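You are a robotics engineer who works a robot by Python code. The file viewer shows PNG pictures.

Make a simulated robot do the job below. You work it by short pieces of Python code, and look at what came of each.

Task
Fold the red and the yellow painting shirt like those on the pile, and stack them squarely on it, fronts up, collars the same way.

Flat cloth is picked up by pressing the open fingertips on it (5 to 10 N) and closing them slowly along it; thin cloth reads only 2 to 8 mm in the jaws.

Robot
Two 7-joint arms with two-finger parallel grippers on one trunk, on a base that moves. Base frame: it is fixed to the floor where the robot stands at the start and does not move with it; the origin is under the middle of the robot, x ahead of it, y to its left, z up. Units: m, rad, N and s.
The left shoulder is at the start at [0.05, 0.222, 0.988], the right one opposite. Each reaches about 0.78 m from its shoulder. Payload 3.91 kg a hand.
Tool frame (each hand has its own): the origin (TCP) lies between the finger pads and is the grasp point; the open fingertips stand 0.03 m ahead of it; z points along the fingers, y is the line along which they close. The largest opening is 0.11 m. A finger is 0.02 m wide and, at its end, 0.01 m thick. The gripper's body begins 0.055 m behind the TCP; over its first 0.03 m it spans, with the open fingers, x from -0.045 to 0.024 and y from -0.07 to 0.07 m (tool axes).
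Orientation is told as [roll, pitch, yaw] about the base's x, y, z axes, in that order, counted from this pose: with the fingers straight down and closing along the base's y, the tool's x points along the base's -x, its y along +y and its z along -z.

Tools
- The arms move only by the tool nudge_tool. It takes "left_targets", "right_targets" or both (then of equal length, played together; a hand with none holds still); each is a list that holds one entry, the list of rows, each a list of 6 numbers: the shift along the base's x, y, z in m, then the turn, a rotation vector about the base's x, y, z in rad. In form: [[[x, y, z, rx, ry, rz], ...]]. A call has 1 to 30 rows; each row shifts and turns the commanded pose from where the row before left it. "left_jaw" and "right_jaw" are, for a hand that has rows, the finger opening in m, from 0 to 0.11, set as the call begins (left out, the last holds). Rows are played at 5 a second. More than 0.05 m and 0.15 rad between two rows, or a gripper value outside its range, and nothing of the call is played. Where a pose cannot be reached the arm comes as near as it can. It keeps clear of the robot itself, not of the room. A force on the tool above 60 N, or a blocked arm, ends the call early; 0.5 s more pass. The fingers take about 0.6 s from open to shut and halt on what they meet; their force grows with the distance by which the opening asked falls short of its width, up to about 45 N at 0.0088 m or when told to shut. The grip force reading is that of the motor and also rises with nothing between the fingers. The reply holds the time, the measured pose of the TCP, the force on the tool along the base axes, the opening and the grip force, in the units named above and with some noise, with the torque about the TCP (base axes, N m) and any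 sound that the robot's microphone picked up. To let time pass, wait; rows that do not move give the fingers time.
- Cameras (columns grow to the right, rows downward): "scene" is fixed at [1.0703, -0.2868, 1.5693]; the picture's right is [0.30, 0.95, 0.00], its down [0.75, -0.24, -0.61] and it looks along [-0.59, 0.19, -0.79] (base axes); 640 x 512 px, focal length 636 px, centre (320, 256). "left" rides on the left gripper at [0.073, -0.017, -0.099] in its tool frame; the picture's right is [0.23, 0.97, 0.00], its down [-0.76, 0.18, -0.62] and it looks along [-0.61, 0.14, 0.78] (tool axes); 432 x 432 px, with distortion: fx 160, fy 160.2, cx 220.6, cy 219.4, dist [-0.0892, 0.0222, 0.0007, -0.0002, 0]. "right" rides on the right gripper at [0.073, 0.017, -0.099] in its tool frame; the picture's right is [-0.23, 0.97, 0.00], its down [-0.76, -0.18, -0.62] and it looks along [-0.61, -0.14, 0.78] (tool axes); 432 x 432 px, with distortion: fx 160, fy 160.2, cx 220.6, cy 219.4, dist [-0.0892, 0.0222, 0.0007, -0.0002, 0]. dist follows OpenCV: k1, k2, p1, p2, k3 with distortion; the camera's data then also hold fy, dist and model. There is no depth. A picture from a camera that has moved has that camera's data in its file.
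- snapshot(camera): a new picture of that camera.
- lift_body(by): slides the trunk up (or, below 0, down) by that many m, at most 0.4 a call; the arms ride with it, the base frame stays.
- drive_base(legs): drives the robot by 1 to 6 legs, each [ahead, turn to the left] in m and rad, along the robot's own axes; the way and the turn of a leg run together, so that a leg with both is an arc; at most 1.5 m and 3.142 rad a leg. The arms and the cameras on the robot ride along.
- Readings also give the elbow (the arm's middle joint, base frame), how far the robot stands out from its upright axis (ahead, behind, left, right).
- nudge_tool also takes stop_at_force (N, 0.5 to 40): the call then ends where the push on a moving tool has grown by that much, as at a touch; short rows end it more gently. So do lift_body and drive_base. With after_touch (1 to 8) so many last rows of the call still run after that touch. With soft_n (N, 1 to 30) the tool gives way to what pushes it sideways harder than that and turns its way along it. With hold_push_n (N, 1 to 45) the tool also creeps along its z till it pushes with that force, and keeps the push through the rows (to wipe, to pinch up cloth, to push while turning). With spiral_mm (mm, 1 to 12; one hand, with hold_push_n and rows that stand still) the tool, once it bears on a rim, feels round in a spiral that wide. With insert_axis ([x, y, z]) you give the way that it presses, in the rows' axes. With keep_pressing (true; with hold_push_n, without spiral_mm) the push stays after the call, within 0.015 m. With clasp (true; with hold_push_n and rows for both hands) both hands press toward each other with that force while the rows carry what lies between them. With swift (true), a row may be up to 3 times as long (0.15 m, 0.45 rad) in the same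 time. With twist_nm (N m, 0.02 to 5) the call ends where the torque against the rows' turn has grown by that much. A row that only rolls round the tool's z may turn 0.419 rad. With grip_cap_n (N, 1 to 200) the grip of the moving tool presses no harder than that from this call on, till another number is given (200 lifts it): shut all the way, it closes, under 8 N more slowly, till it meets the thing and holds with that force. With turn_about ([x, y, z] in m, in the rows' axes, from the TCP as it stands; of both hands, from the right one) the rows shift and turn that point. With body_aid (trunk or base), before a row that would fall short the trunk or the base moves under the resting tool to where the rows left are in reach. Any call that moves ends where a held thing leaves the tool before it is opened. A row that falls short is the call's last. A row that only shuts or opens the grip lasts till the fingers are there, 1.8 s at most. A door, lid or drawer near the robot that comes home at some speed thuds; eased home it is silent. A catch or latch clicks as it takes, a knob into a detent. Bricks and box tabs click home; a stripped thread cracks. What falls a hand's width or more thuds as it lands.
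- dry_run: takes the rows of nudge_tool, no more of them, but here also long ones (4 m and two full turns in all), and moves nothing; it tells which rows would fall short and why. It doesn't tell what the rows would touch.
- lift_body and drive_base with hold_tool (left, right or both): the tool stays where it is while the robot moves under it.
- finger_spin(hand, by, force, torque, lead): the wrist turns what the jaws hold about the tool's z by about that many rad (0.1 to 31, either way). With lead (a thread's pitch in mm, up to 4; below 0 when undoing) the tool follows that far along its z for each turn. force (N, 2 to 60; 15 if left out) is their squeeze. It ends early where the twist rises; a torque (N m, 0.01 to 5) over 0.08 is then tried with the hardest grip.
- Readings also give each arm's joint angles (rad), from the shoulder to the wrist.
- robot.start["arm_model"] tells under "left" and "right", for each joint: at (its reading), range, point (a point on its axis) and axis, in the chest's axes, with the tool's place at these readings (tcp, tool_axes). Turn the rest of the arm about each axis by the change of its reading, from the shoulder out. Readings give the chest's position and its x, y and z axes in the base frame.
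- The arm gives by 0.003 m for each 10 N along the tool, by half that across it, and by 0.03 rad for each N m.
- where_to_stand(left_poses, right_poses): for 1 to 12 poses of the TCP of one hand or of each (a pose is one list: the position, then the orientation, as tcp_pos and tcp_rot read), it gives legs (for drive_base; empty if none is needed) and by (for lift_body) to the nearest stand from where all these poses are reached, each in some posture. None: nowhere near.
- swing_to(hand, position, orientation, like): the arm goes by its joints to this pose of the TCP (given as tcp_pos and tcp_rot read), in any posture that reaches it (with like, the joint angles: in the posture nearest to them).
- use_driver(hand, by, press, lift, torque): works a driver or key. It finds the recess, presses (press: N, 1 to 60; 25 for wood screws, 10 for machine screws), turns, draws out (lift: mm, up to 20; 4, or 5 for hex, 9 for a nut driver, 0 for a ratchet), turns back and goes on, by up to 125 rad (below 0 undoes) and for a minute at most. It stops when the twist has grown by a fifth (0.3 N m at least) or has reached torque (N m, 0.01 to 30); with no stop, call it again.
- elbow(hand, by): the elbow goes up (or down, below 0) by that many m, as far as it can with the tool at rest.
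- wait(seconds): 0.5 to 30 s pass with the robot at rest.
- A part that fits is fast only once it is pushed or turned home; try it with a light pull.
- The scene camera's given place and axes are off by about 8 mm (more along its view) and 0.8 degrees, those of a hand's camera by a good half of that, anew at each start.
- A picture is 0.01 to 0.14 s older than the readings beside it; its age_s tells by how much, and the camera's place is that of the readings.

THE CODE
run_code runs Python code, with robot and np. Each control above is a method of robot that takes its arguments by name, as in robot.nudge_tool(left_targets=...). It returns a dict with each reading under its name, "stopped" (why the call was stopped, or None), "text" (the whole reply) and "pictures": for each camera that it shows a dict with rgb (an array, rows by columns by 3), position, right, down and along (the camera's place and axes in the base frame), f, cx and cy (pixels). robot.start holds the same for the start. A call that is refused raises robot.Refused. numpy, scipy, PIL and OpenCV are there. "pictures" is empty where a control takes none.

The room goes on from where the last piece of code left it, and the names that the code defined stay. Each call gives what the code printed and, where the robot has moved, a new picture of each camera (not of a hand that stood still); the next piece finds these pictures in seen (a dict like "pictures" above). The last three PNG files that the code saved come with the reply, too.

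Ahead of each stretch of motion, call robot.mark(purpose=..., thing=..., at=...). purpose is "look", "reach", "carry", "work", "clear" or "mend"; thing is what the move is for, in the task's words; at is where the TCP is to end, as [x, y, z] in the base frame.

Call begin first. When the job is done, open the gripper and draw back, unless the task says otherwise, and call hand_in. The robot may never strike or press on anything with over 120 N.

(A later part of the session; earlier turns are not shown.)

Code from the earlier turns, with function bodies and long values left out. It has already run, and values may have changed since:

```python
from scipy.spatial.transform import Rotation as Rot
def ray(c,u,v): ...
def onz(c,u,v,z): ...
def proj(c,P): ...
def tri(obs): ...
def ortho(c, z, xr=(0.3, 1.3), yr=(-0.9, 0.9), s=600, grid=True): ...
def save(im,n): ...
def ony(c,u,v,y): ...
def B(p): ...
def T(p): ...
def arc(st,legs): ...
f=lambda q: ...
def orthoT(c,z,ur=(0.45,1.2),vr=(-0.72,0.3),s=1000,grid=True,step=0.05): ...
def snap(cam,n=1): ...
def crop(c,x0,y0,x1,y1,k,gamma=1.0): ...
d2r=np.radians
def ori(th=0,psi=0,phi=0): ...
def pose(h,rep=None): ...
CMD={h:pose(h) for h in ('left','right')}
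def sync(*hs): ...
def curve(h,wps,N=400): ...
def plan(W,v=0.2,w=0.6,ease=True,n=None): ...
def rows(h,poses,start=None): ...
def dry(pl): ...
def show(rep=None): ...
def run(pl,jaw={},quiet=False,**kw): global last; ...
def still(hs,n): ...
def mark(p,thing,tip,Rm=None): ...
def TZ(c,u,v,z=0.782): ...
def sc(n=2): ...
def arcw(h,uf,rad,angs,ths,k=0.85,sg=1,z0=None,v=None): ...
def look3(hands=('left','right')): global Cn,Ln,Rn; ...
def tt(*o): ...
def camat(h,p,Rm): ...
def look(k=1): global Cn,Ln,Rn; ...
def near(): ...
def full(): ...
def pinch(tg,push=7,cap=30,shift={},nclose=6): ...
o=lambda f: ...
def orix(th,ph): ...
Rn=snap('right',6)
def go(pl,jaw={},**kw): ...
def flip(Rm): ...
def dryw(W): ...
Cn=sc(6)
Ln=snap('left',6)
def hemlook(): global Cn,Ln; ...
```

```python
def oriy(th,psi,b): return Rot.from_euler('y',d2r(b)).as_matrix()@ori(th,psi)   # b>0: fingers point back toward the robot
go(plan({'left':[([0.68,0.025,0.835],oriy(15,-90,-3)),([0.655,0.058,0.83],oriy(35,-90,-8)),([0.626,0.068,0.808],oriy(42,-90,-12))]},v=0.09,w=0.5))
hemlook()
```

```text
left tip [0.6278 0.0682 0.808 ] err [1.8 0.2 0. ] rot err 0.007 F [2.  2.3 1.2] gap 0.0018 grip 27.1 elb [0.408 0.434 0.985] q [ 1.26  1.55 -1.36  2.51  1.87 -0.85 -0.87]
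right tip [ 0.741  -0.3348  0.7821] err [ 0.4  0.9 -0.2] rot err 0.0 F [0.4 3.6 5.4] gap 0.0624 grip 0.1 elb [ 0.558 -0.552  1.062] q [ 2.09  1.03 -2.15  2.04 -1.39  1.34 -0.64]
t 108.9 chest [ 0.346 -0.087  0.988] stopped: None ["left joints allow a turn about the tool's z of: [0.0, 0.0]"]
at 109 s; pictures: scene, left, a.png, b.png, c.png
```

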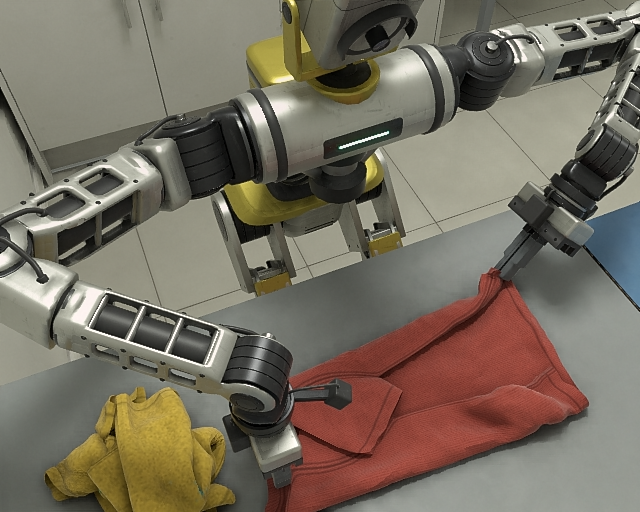

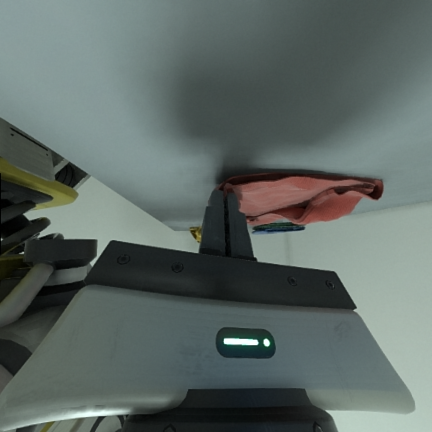

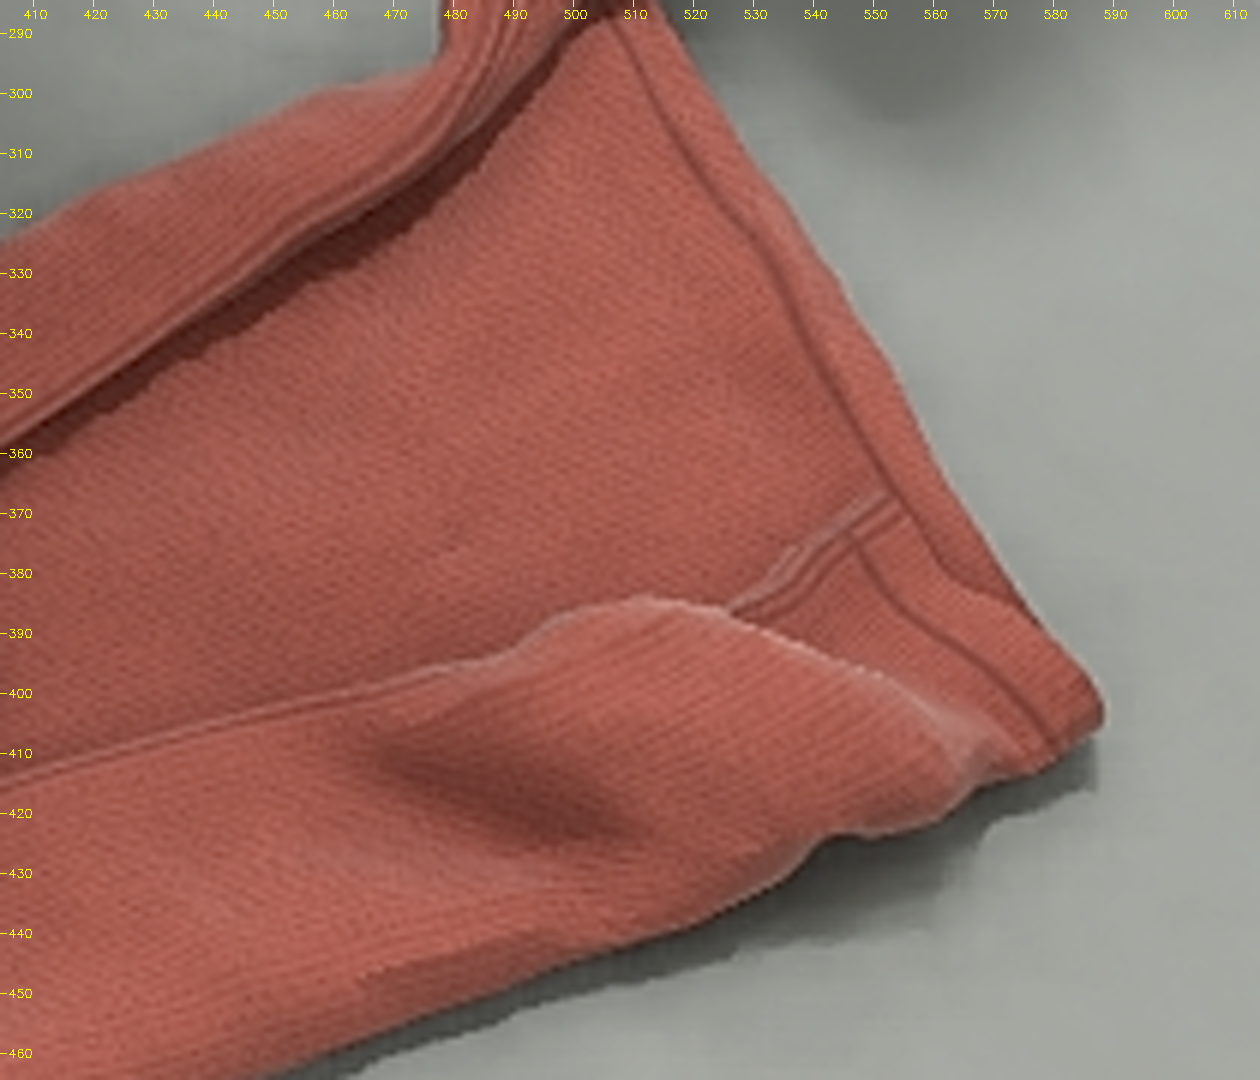

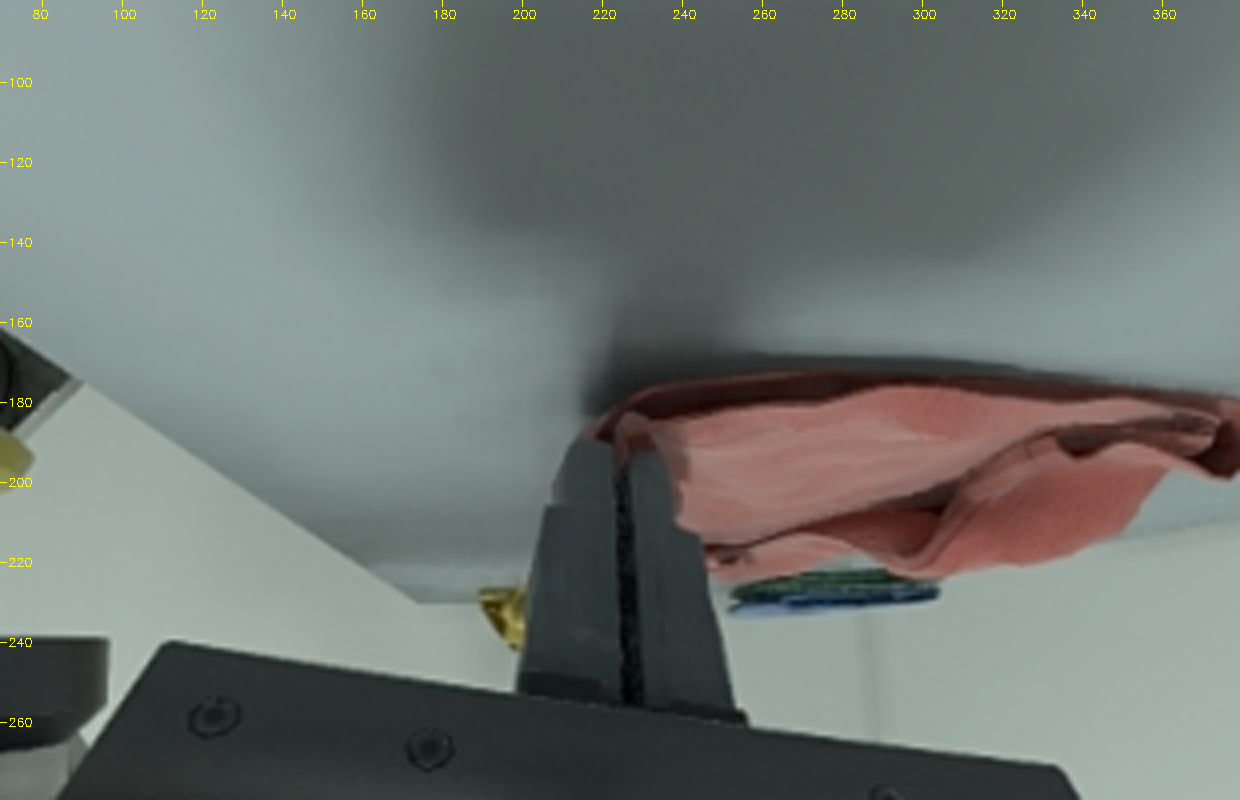

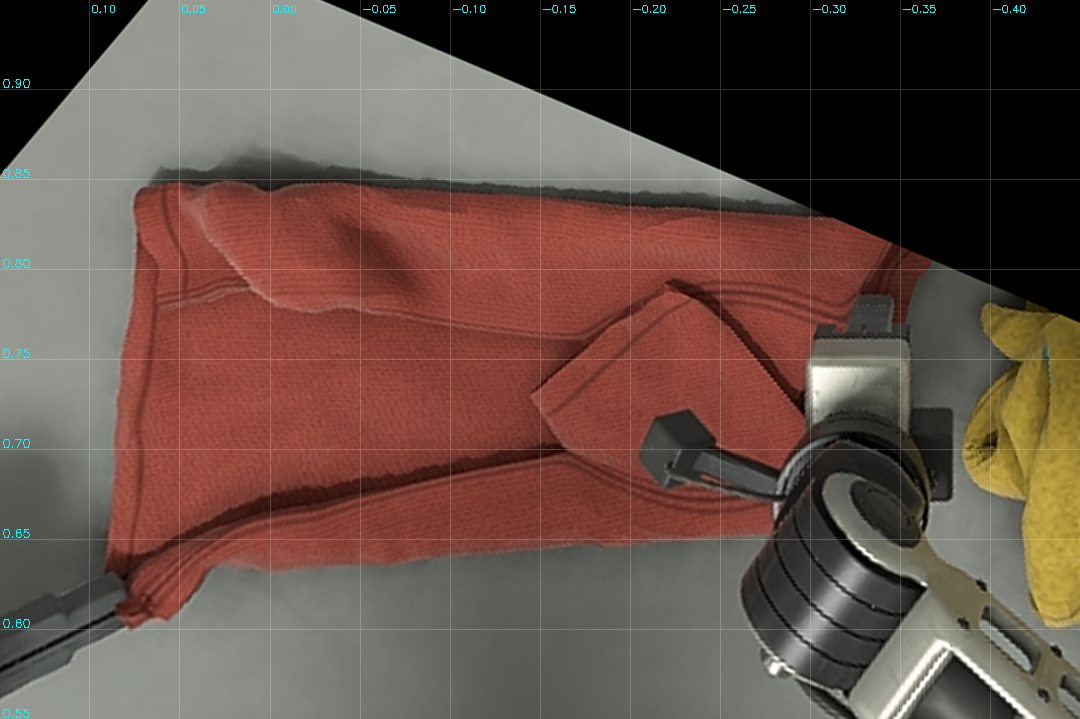

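```python
go(plan({'left':[([0.652,0.068,0.83],oriy(42,-90,-2)),([0.695,0.068,0.828],oriy(42,-90,12)),([0.726,0.067,0.804],oriy(42,-90,24))]},v=0.08,w=0.45))
hemlook()
```

```text
left tip [0.7264 0.0671 0.8038] err [ 0.4  0.1 -0.2] rot err 0.004 F [-0.1  1.4  0.3] gap 0.0018 grip 27.5 elb [0.557 0.381 0.951] q [ 1.33  1.   -1.37  1.72  2.25 -1.39 -0.8 ]
right tip [ 0.741  -0.3348  0.7821] err [ 0.4  0.9 -0.2] rot err 0.002 F [0.6 3.3 5. ] gap 0.0624 grip 0.0 elb [ 0.558 -0.552  1.063] q [ 2.09  1.03 -2.15  2.04 -1.39  1.34 -0.63]
t 111.1 chest [ 0.346 -0.087  0.99 ] stopped: None ["left joints allow a turn about the tool's z of: [2.269, -4.189]"]
at 111 s; pictures: scene, left, a.png, b.png, c.png
```

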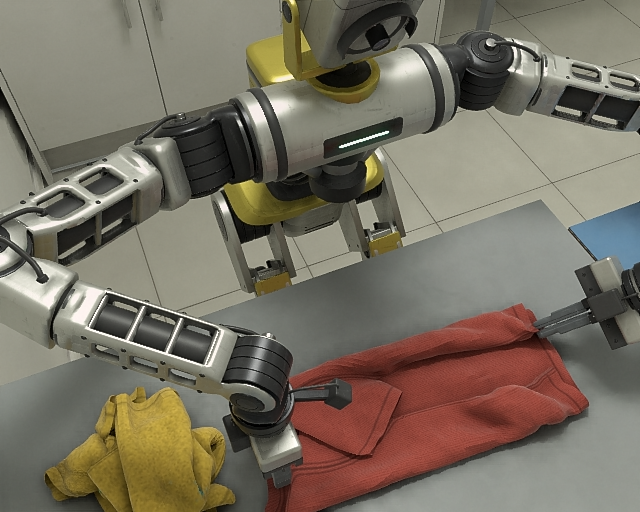

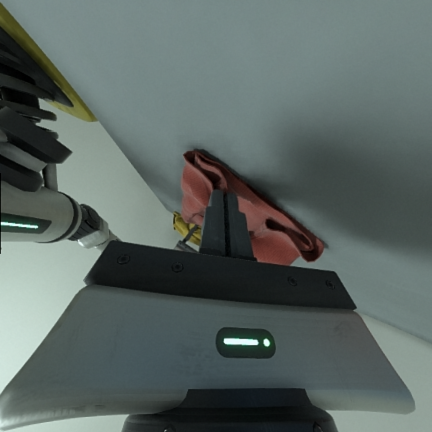

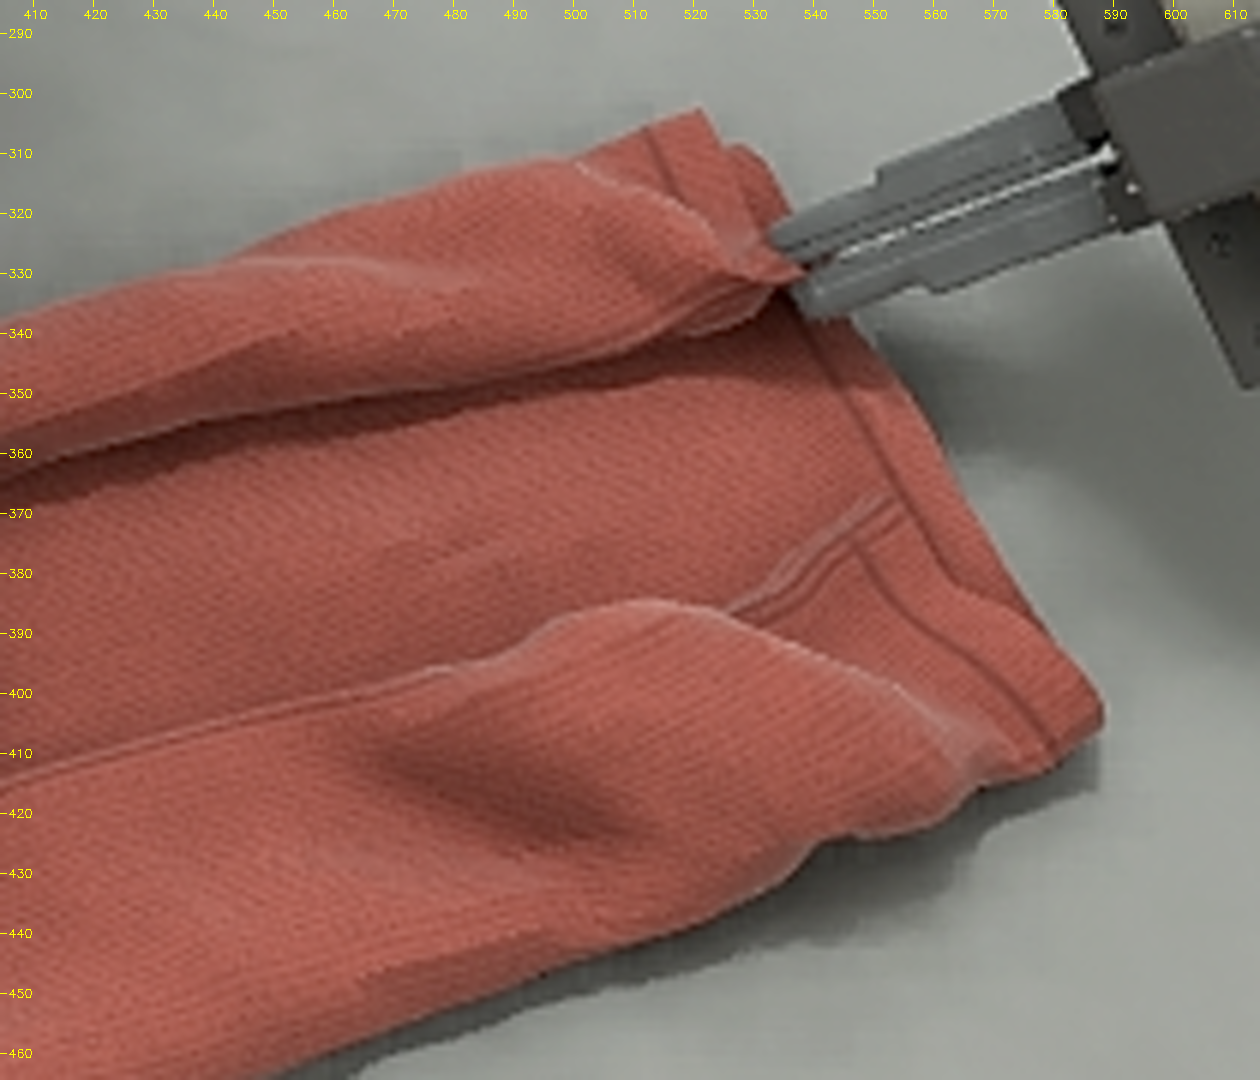

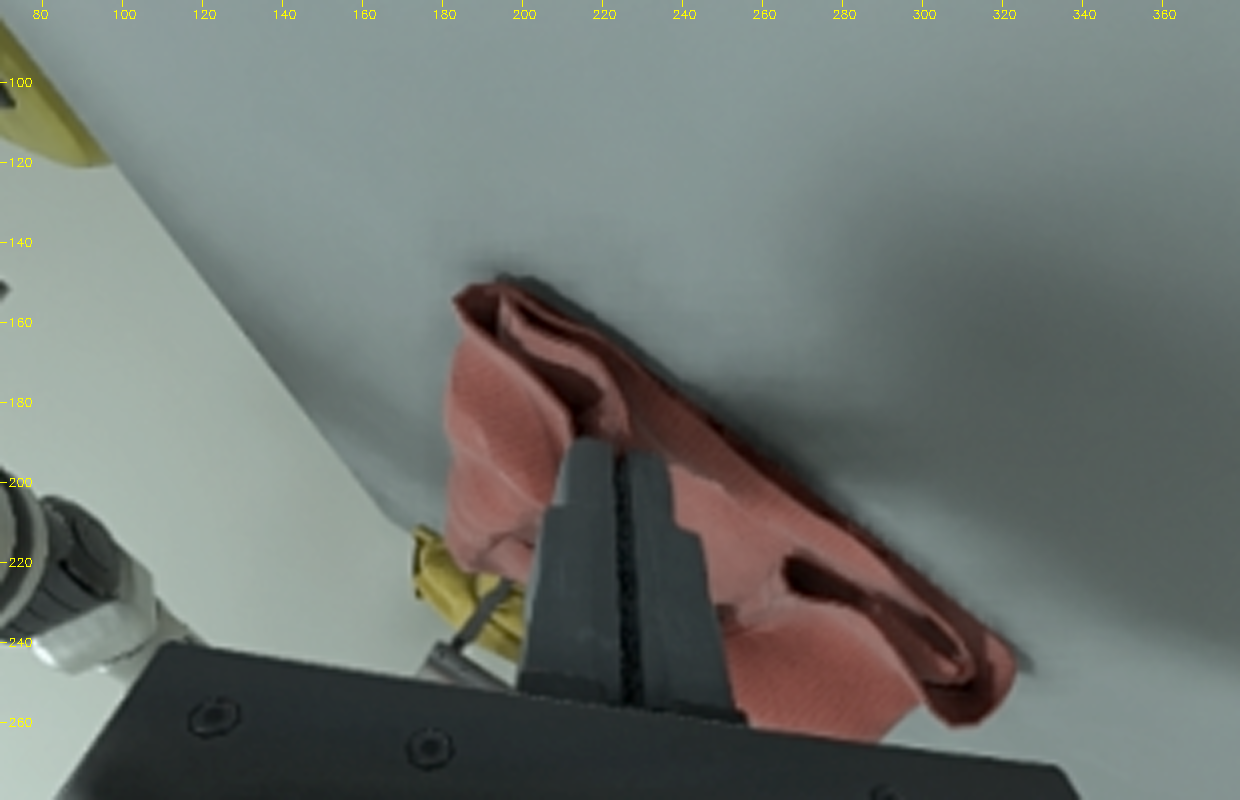

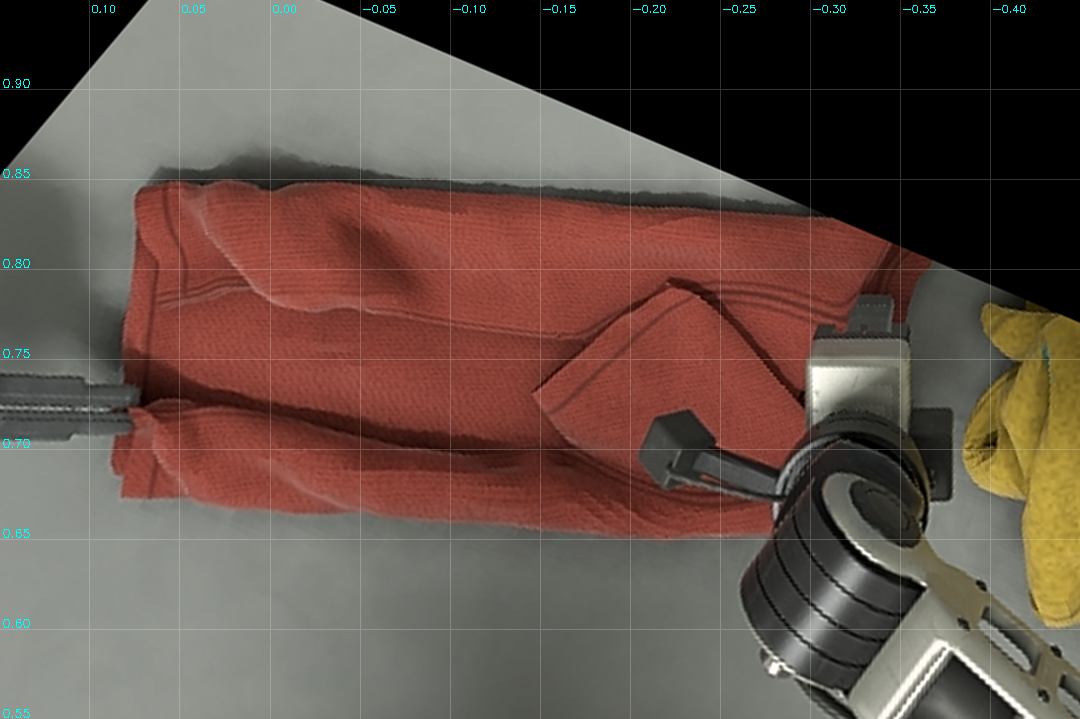

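```python
pl=plan({'left':[([0.732,0.078,0.812],oriy(40,-90,20)),([0.742,0.075,0.845],oriy(32,-90,10))]},v=0.08,w=0.5); pl={h:[CMD[h]]+pl[h] for h in pl}
go(pl,jaw={'left':0.016},quiet=True)
go(plan({'left':[([0.744,-0.03,0.86],ori(20,-90)),([0.743,-0.125,0.83],ori(15,-90)),([0.743,-0.128,0.795],ori(15,-90))]},v=0.15,w=0.5),jaw={'left':0.105},quiet=True)
go(plan({'left':[([0.746,-0.09,0.791],None),([0.759,0.06,0.790],None),([0.761,0.10,0.792],None),([0.75,0.11,0.83],None)]},v=0.1))
hemlook()
```

```text
left tip [0.751  0.1097 0.8293] err [ 1.  -0.3 -0.7] rot err 0.003 F [ 0.4  1.5 -1.2] gap 0.1045 grip 0.1 elb [0.56  0.381 1.008] q [ 1.67  1.   -1.52  1.94  1.83 -1.47 -0.66]
right tip [ 0.7411 -0.3348  0.7821] err [ 0.5  0.9 -0.2] rot err 0.003 F [-0.3  3.1  6.1] gap 0.0624 grip 0.1 elb [ 0.558 -0.552  1.062] q [ 2.09  1.03 -2.15  2.04 -1.39  1.34 -0.64]
t 119.4 chest [ 0.346 -0.087  0.989] stopped: None ["left joints allow a turn about the tool's z of: [2.269, -3.665]"]
at 119 s; pictures: scene, left, a.png, b.png, c.png
```

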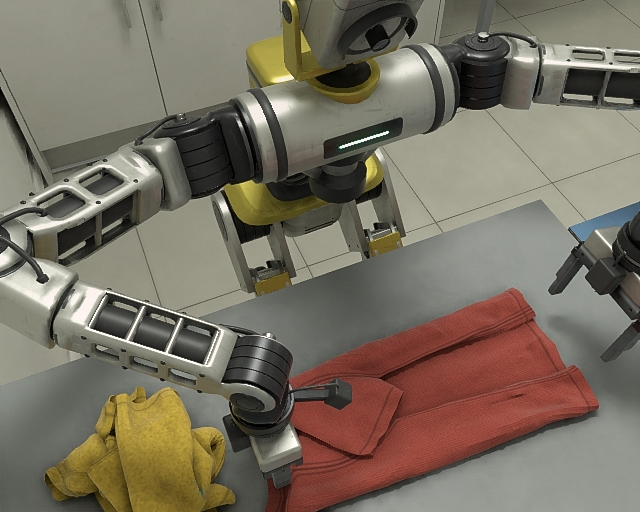

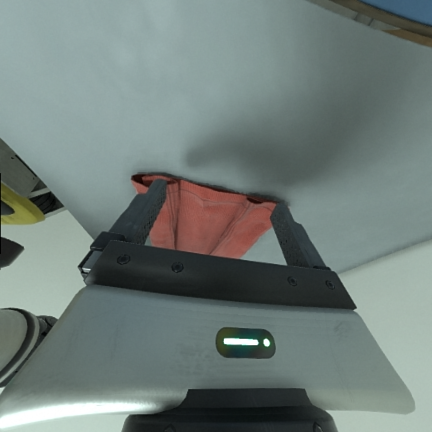

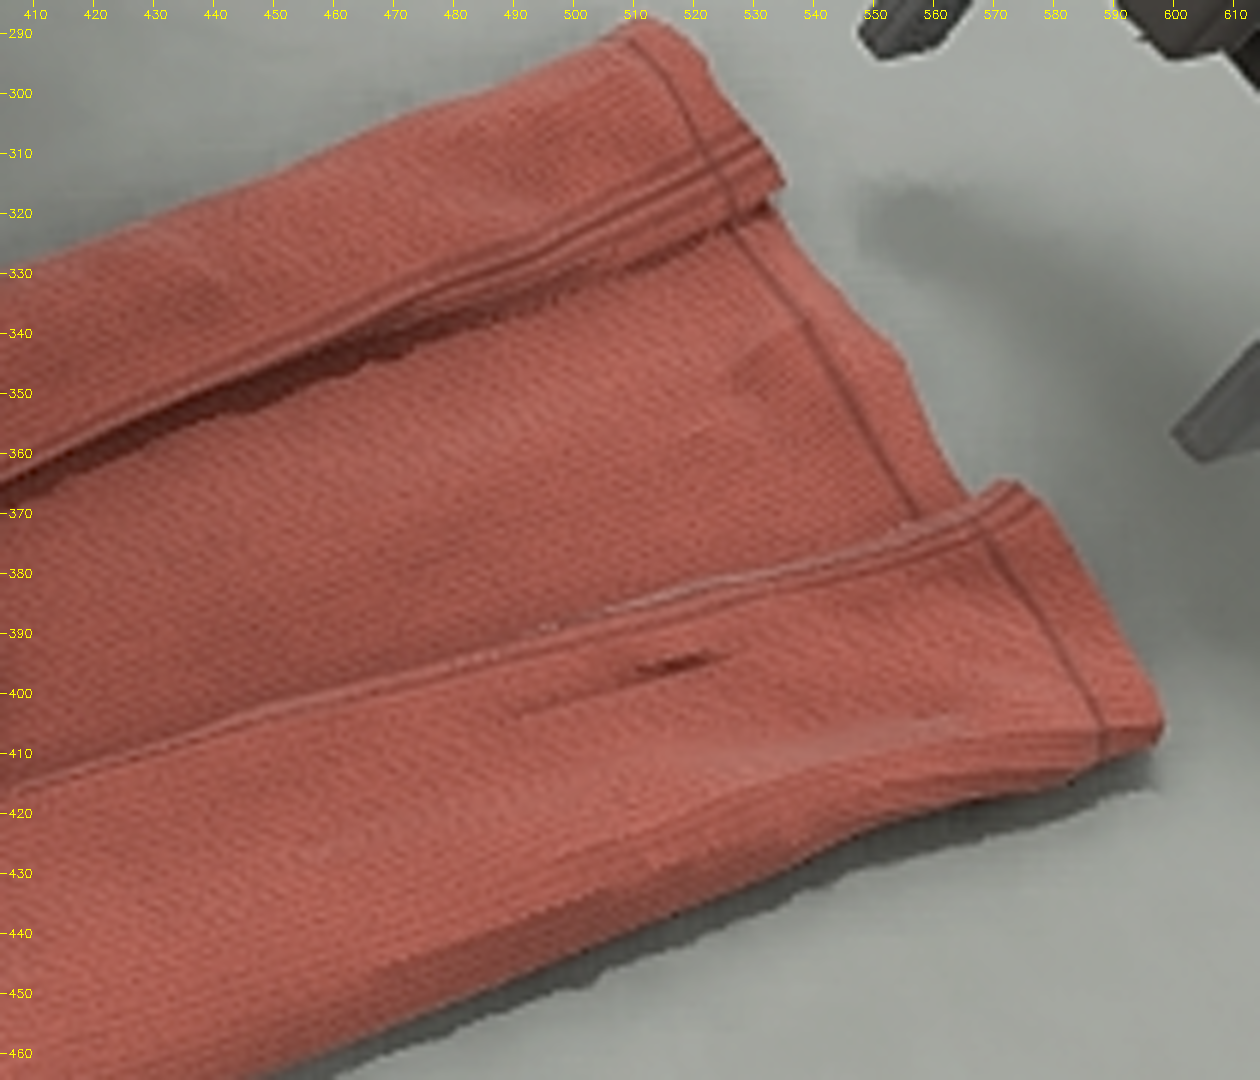

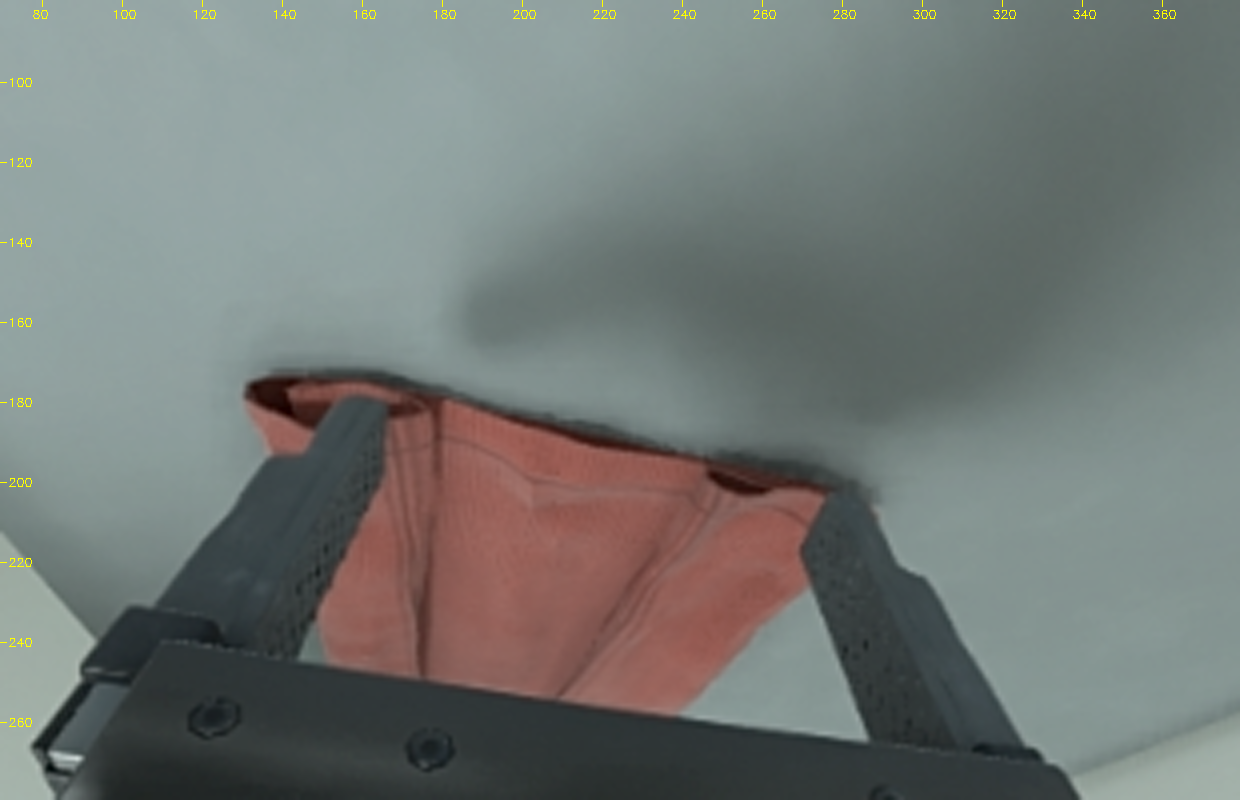

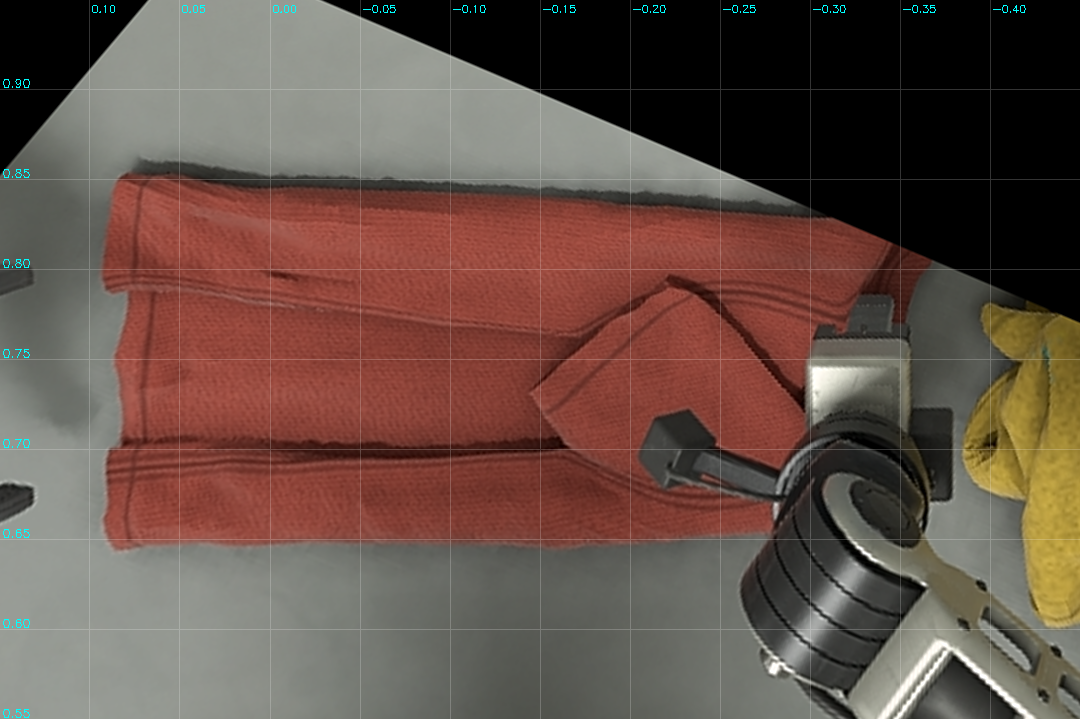

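```python
go(plan({'left':[([0.705,0.07,0.825],ori(5,-90)),([0.692,0.055,0.812],ori(0,-90)),([0.692,0.055,0.789],ori(0,-90,-3))]},v=0.1,w=0.5),jaw={'left':0.036},quiet=True)
run(still(('left',),5),jaw={'left':0},grip_cap_n=30)
look();near();save(crop(Cn,405,270,615,450,5,0.8),'a.png')
```

```text
left tip [0.6926 0.0546 0.7895] err [ 0.6 -0.4  0.5] rot err 0.006 F [0.  1.3 2.6] gap 0.0021 grip 28.0 elb [0.616 0.33  1.015] q [ 1.69  0.75 -1.63  2.11  1.7  -1.56 -0.24]
right tip [ 0.7411 -0.3349  0.7821] err [ 0.5  0.8 -0.2] rot err 0.003 F [0.  3.3 5.9] gap 0.0624 grip 0.0 elb [ 0.558 -0.552  1.063] q [ 2.09  1.03 -2.15  2.04 -1.4   1.34 -0.63]
t 124.1 chest [ 0.346 -0.087  0.99 ] stopped: None ["left joints allow a turn about the tool's z of: [2.793, -3.316]"]
at 124 s; pictures: scene, left, b.png, a.png
```

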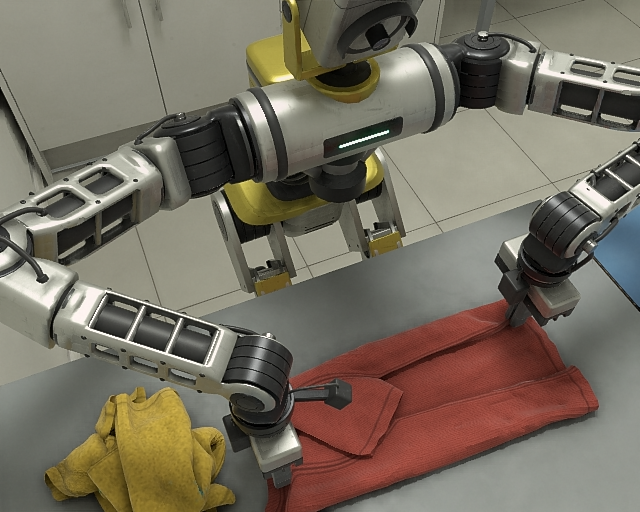

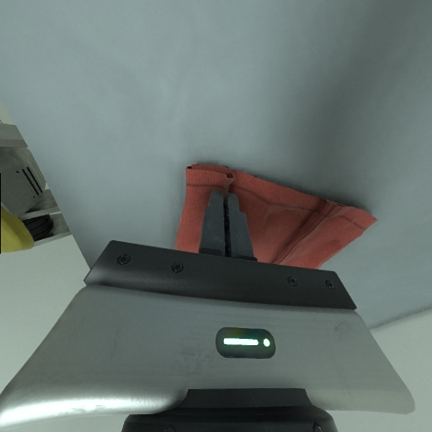

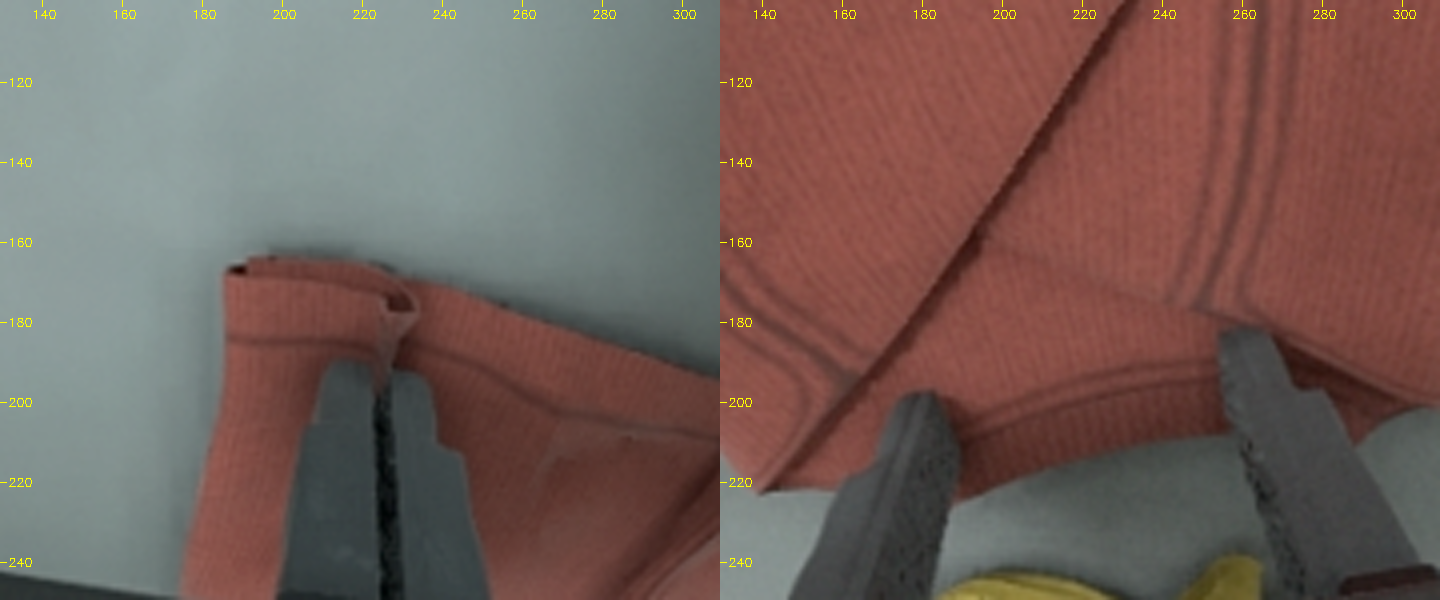

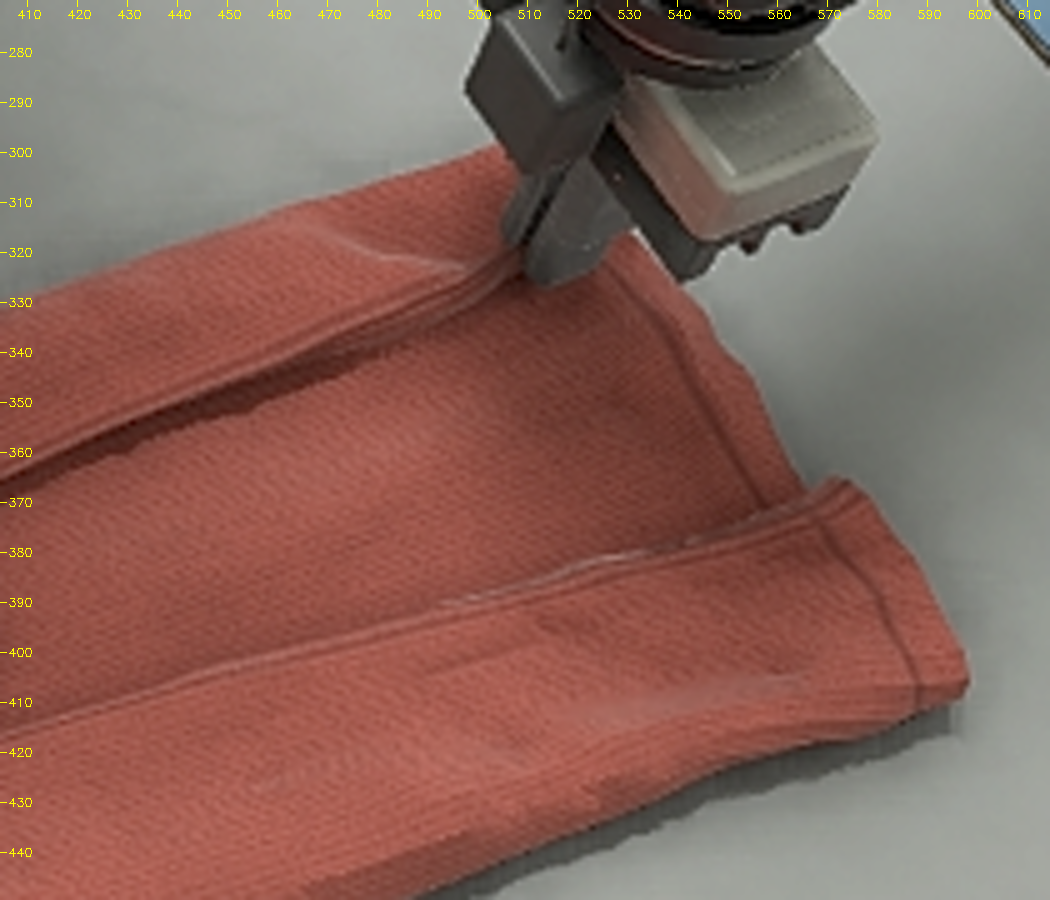

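```python
go(plan({'left':[([0.705,0.055,0.796],ori(0,-90,-8)),([0.717,0.055,0.793],ori(0,-90,-15))]},v=0.06,w=0.4),quiet=True)
pl=plan({'left':[([0.735,0.055,0.794],ori(0,-90,-10)),([0.757,0.056,0.794],ori(0,-90,-3)),([0.762,0.062,0.825],ori(2,-85,0))],
         'right':[([0.741,-0.335,0.80],None),([0.745,-0.325,0.825],None),([0.755,-0.29,0.85],ori(0,-98))]},v=0.08,w=0.5); pl={h:[CMD[h]]+pl[h] for h in pl}
go(pl,jaw={'left':0.014},quiet=True); sync('right')
mark('reach','red painting shirt',[0.817,0.075,0.785],flip(orix(6,-3)))
look();save(orthoT(Cn,0.789,(0.55,0.95),(-0.45,0.15),1800),'c.png')
for uL,uR,thL,thR in [(0.69,0.817,18,6),(0.69,0.817,20,10),(0.69,0.812,20,12)]:
    v0=0.075; vm=v0-0.18; ve=v0-0.362
    W={'left':[([0.70,0.09,0.85],ori(10,-40)),([uL,v0,0.81],orix(thL,-3)),([uL,v0,0.785],orix(thL,-3)),([uL,v0-0.055,0.90],orix(thL,3)),([uL-0.005,vm,0.94],orix(thL,8)),([uL-0.008,ve+0.055,0.90],orix(thL,0)),([uL-0.01,ve,0.81],orix(thL,-8)),([uL-0.01,ve-0.05,0.81],orix(thL,-18))],
       'right':[([0.80,-0.10,0.87],ori(0,-150)),([uR,v0,0.81],flip(orix(thR,-3))),([uR,v0,0.785],flip(orix(thR,-3))),([uR,v0-0.055,0.90],flip(orix(thR,8))),([uR-0.005,vm,0.94],flip(orix(thR,18))),([uR-0.008,ve+0.055,0.90],flip(orix(thR,22))),([uR-0.01,ve,0.81],flip(orix(thR,25))),([uR-0.01,ve-0.05,0.81],flip(orix(thR,10)))]}
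    dryw(W)
```

```text
every row is in reach
every row is in reach
every row is in reach
at 128 s; pictures: scene, right, left, c.png
```

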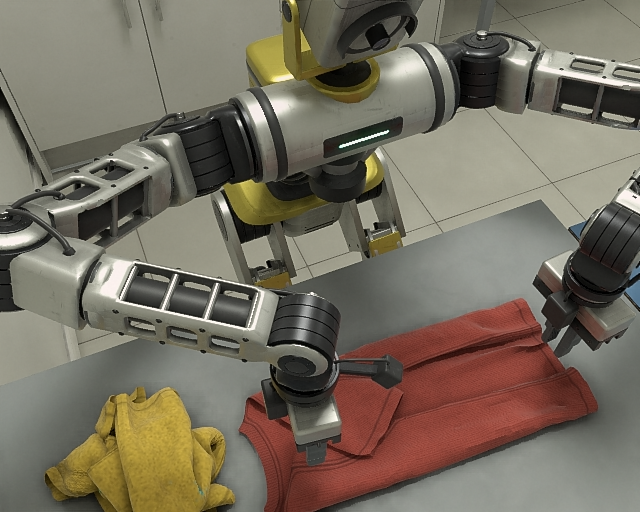

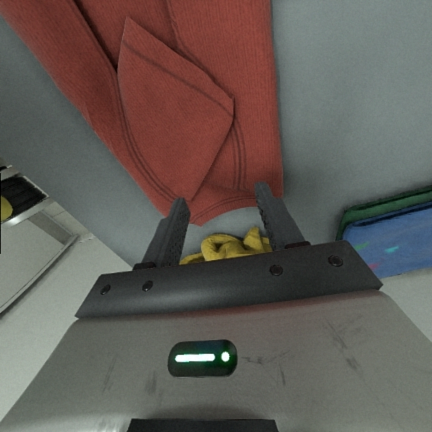

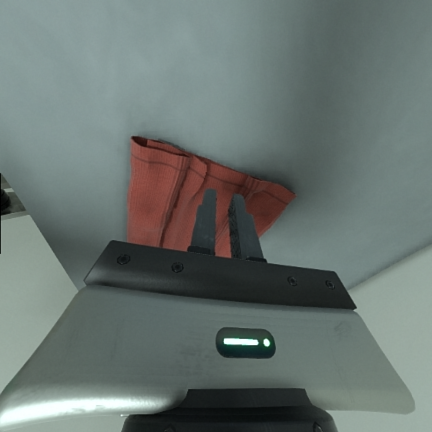

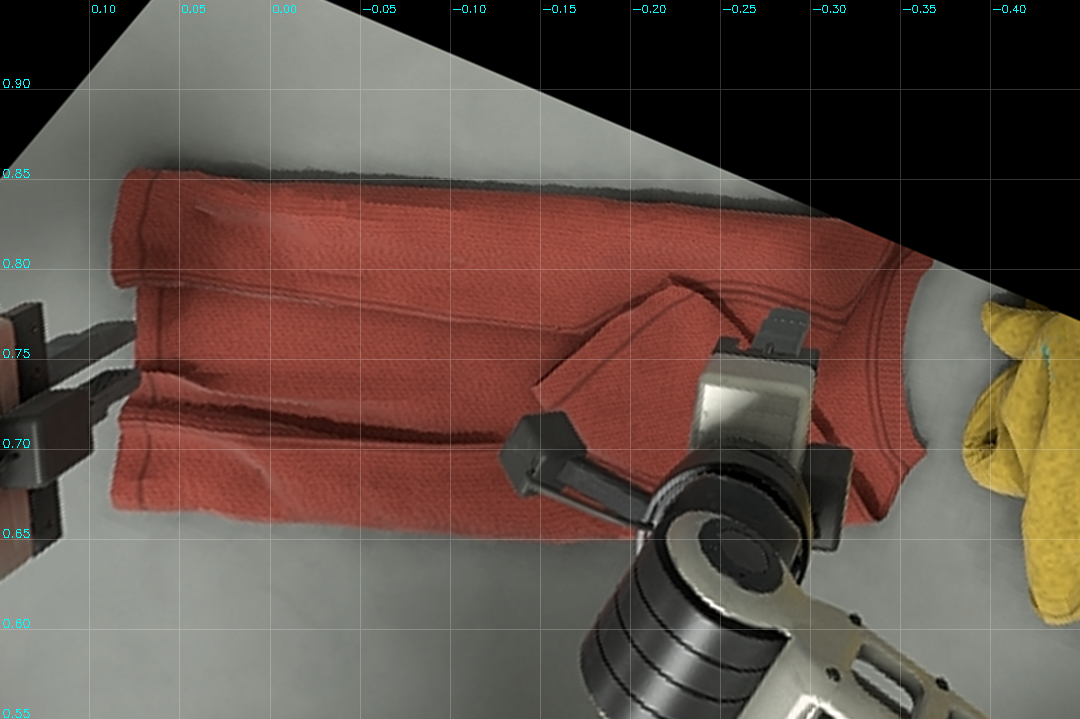

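```python
thL,thR=19,8
pl=plan({'left':[([0.715,0.085,0.85],ori(10,-42)),([0.697,0.072,0.808],orix(thL,-3))],
         'right':[([0.805,-0.09,0.87],ori(0,-145)),([0.823,0.071,0.808],flip(orix(thR,-3)))]},v=0.2,w=0.72)
go(pl,jaw={'left':0.042,'right':0.042})
look();near()
save(np.hstack([orthoT(c,0.787,(0.62,0.90),(-0.02,0.14),2500,step=0.02) for c in (Ln,Rn)]),'a.png')
```

```text
left tip [0.6983 0.0721 0.8078] err [ 1.3  0.1 -0.2] rot err 0.006 F [2.  0.1 0.4] gap 0.0421 grip 0.0 elb [0.576 0.367 1.025] q [ 1.76  0.92 -1.66  2.42  1.37 -1.45  1.5 ]
right tip [0.8232 0.071  0.8079] err [ 0.2 -0.  -0.1] rot err 0.005 F [-1.1 -0.4 -1.1] gap 0.0413 grip 0.1 elb [ 0.654 -0.168  1.067] q [ 1.9  -0.4  -2.02  0.82 -1.1   1.37  1.14]
t 131.2 chest [ 0.346 -0.087  0.99 ] stopped: None ["left joints allow a turn about the tool's z of: [4.538, -1.571]", "right joints allow a turn about the tool's z of: [1.745, -4.189]"]
at 131 s; pictures: scene, right, left, b.png, a.png
```

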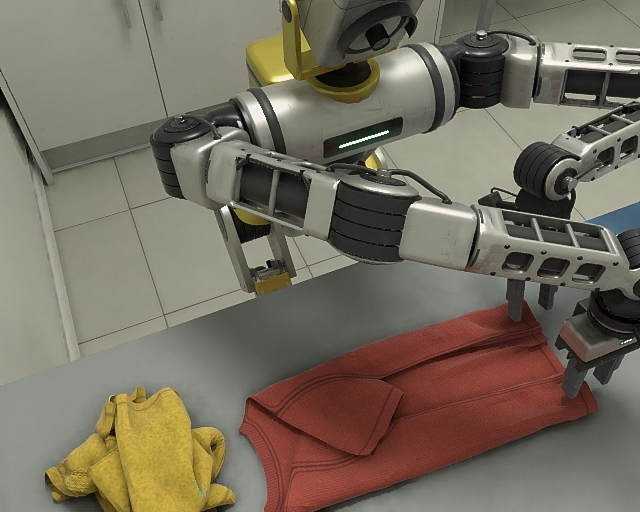

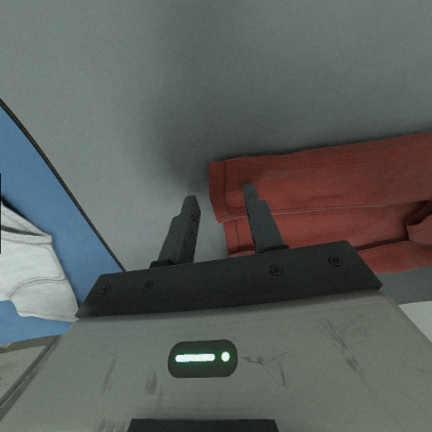

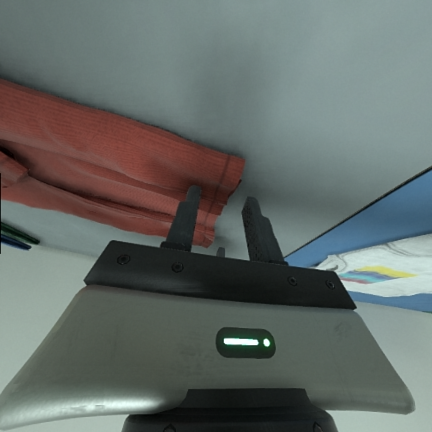

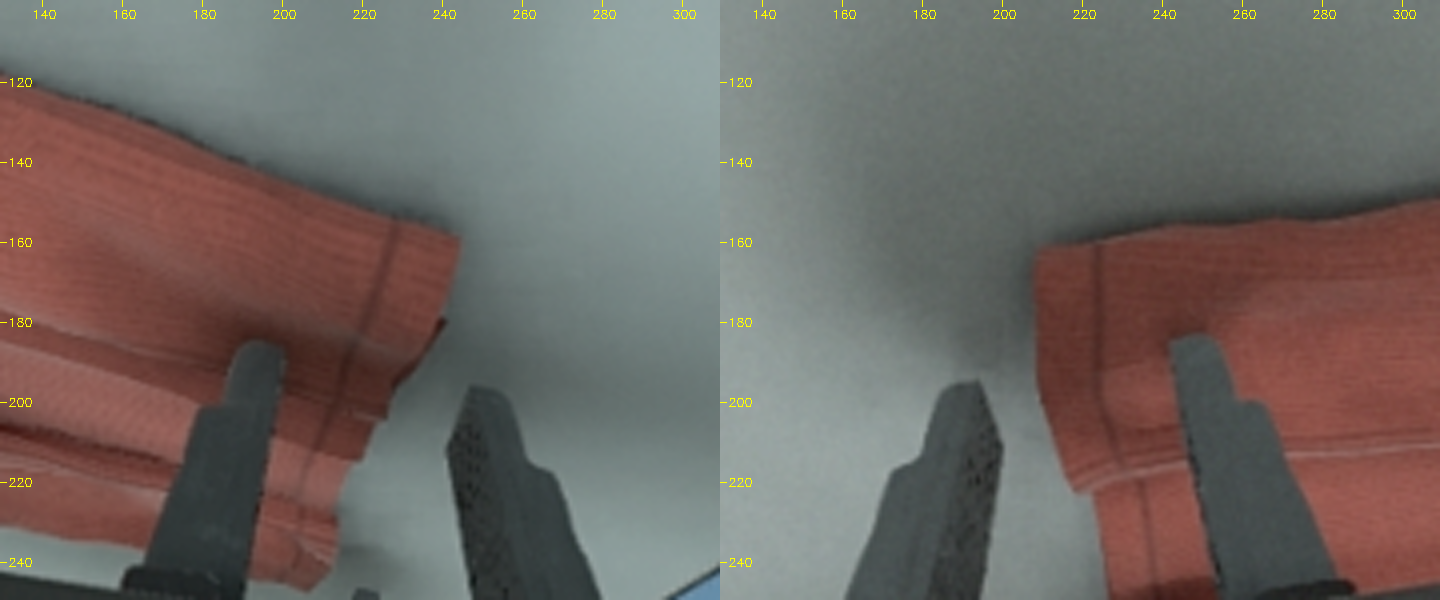

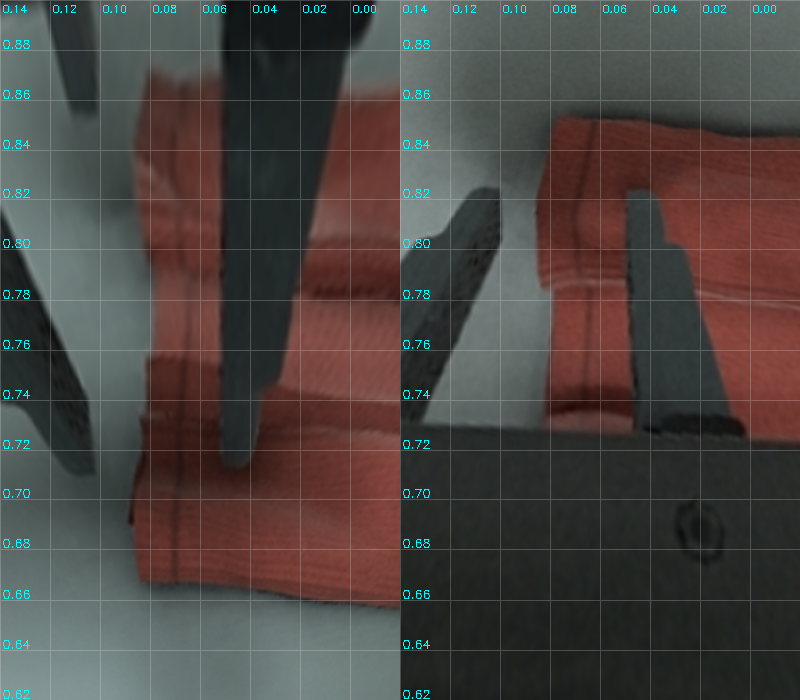

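```python
pinch({'left':[0.697,0.070,0.790],'right':[0.822,0.067,0.788]})
look();near();save(orthoT(Cn,0.789,(0.55,0.95),(-0.45,0.15),1800),'c.png')
```

```text
left tip [0.7001 0.069  0.7853] err [ 3.1 -1.  -4.7] rot err 0.001 F [-1.8  2.1  8. ] gap 0.0421 grip 0.1 elb [0.581 0.364 1.013] q [ 1.7   0.91 -1.69  2.42  1.28 -1.42  1.52]
right tip [0.823  0.0666 0.7831] err [ 1.  -0.4 -4.9] rot err 0.005 F [-1.5  0.   6.8] gap 0.0413 grip 0.1 elb [ 0.662 -0.174  1.051] q [ 1.83 -0.38 -2.    0.86 -1.19  1.35  1.18]
t 133.3 chest [ 0.345 -0.087  0.989] stopped: None ["left joints allow a turn about the tool's z of: [4.538, -1.571]", "right joints allow a turn about the tool's z of: [1.745, -4.189]"]
left tip [0.7006 0.0692 0.7865] err [0.5 0.2 1.2] rot err 0.003 F [1.2 0.9 6.6] gap 0.0036 grip 28.7 elb [0.58  0.366 1.012] q [ 1.7   0.92 -1.69  2.42  1.29 -1.42  1.51]
right tip [0.8241 0.066  0.7842] err [ 1.2 -0.6  1.1] rot err 0.008 F [-1.1  0.5  7. ] gap 0.0039 grip 28.1 elb [ 0.662 -0.176  1.052] q [ 1.83 -0.37 -1.99  0.86 -1.19  1.35  1.18]
t 136.6 chest [ 0.346 -0.088  0.989] stopped: None ["left joints allow a turn about the tool's z of: [4.538, -1.571]", "right joints allow a turn about the tool's z of: [1.745, -4.189]"]
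at 137 s; pictures: scene, right, left, b.png, c.png
```

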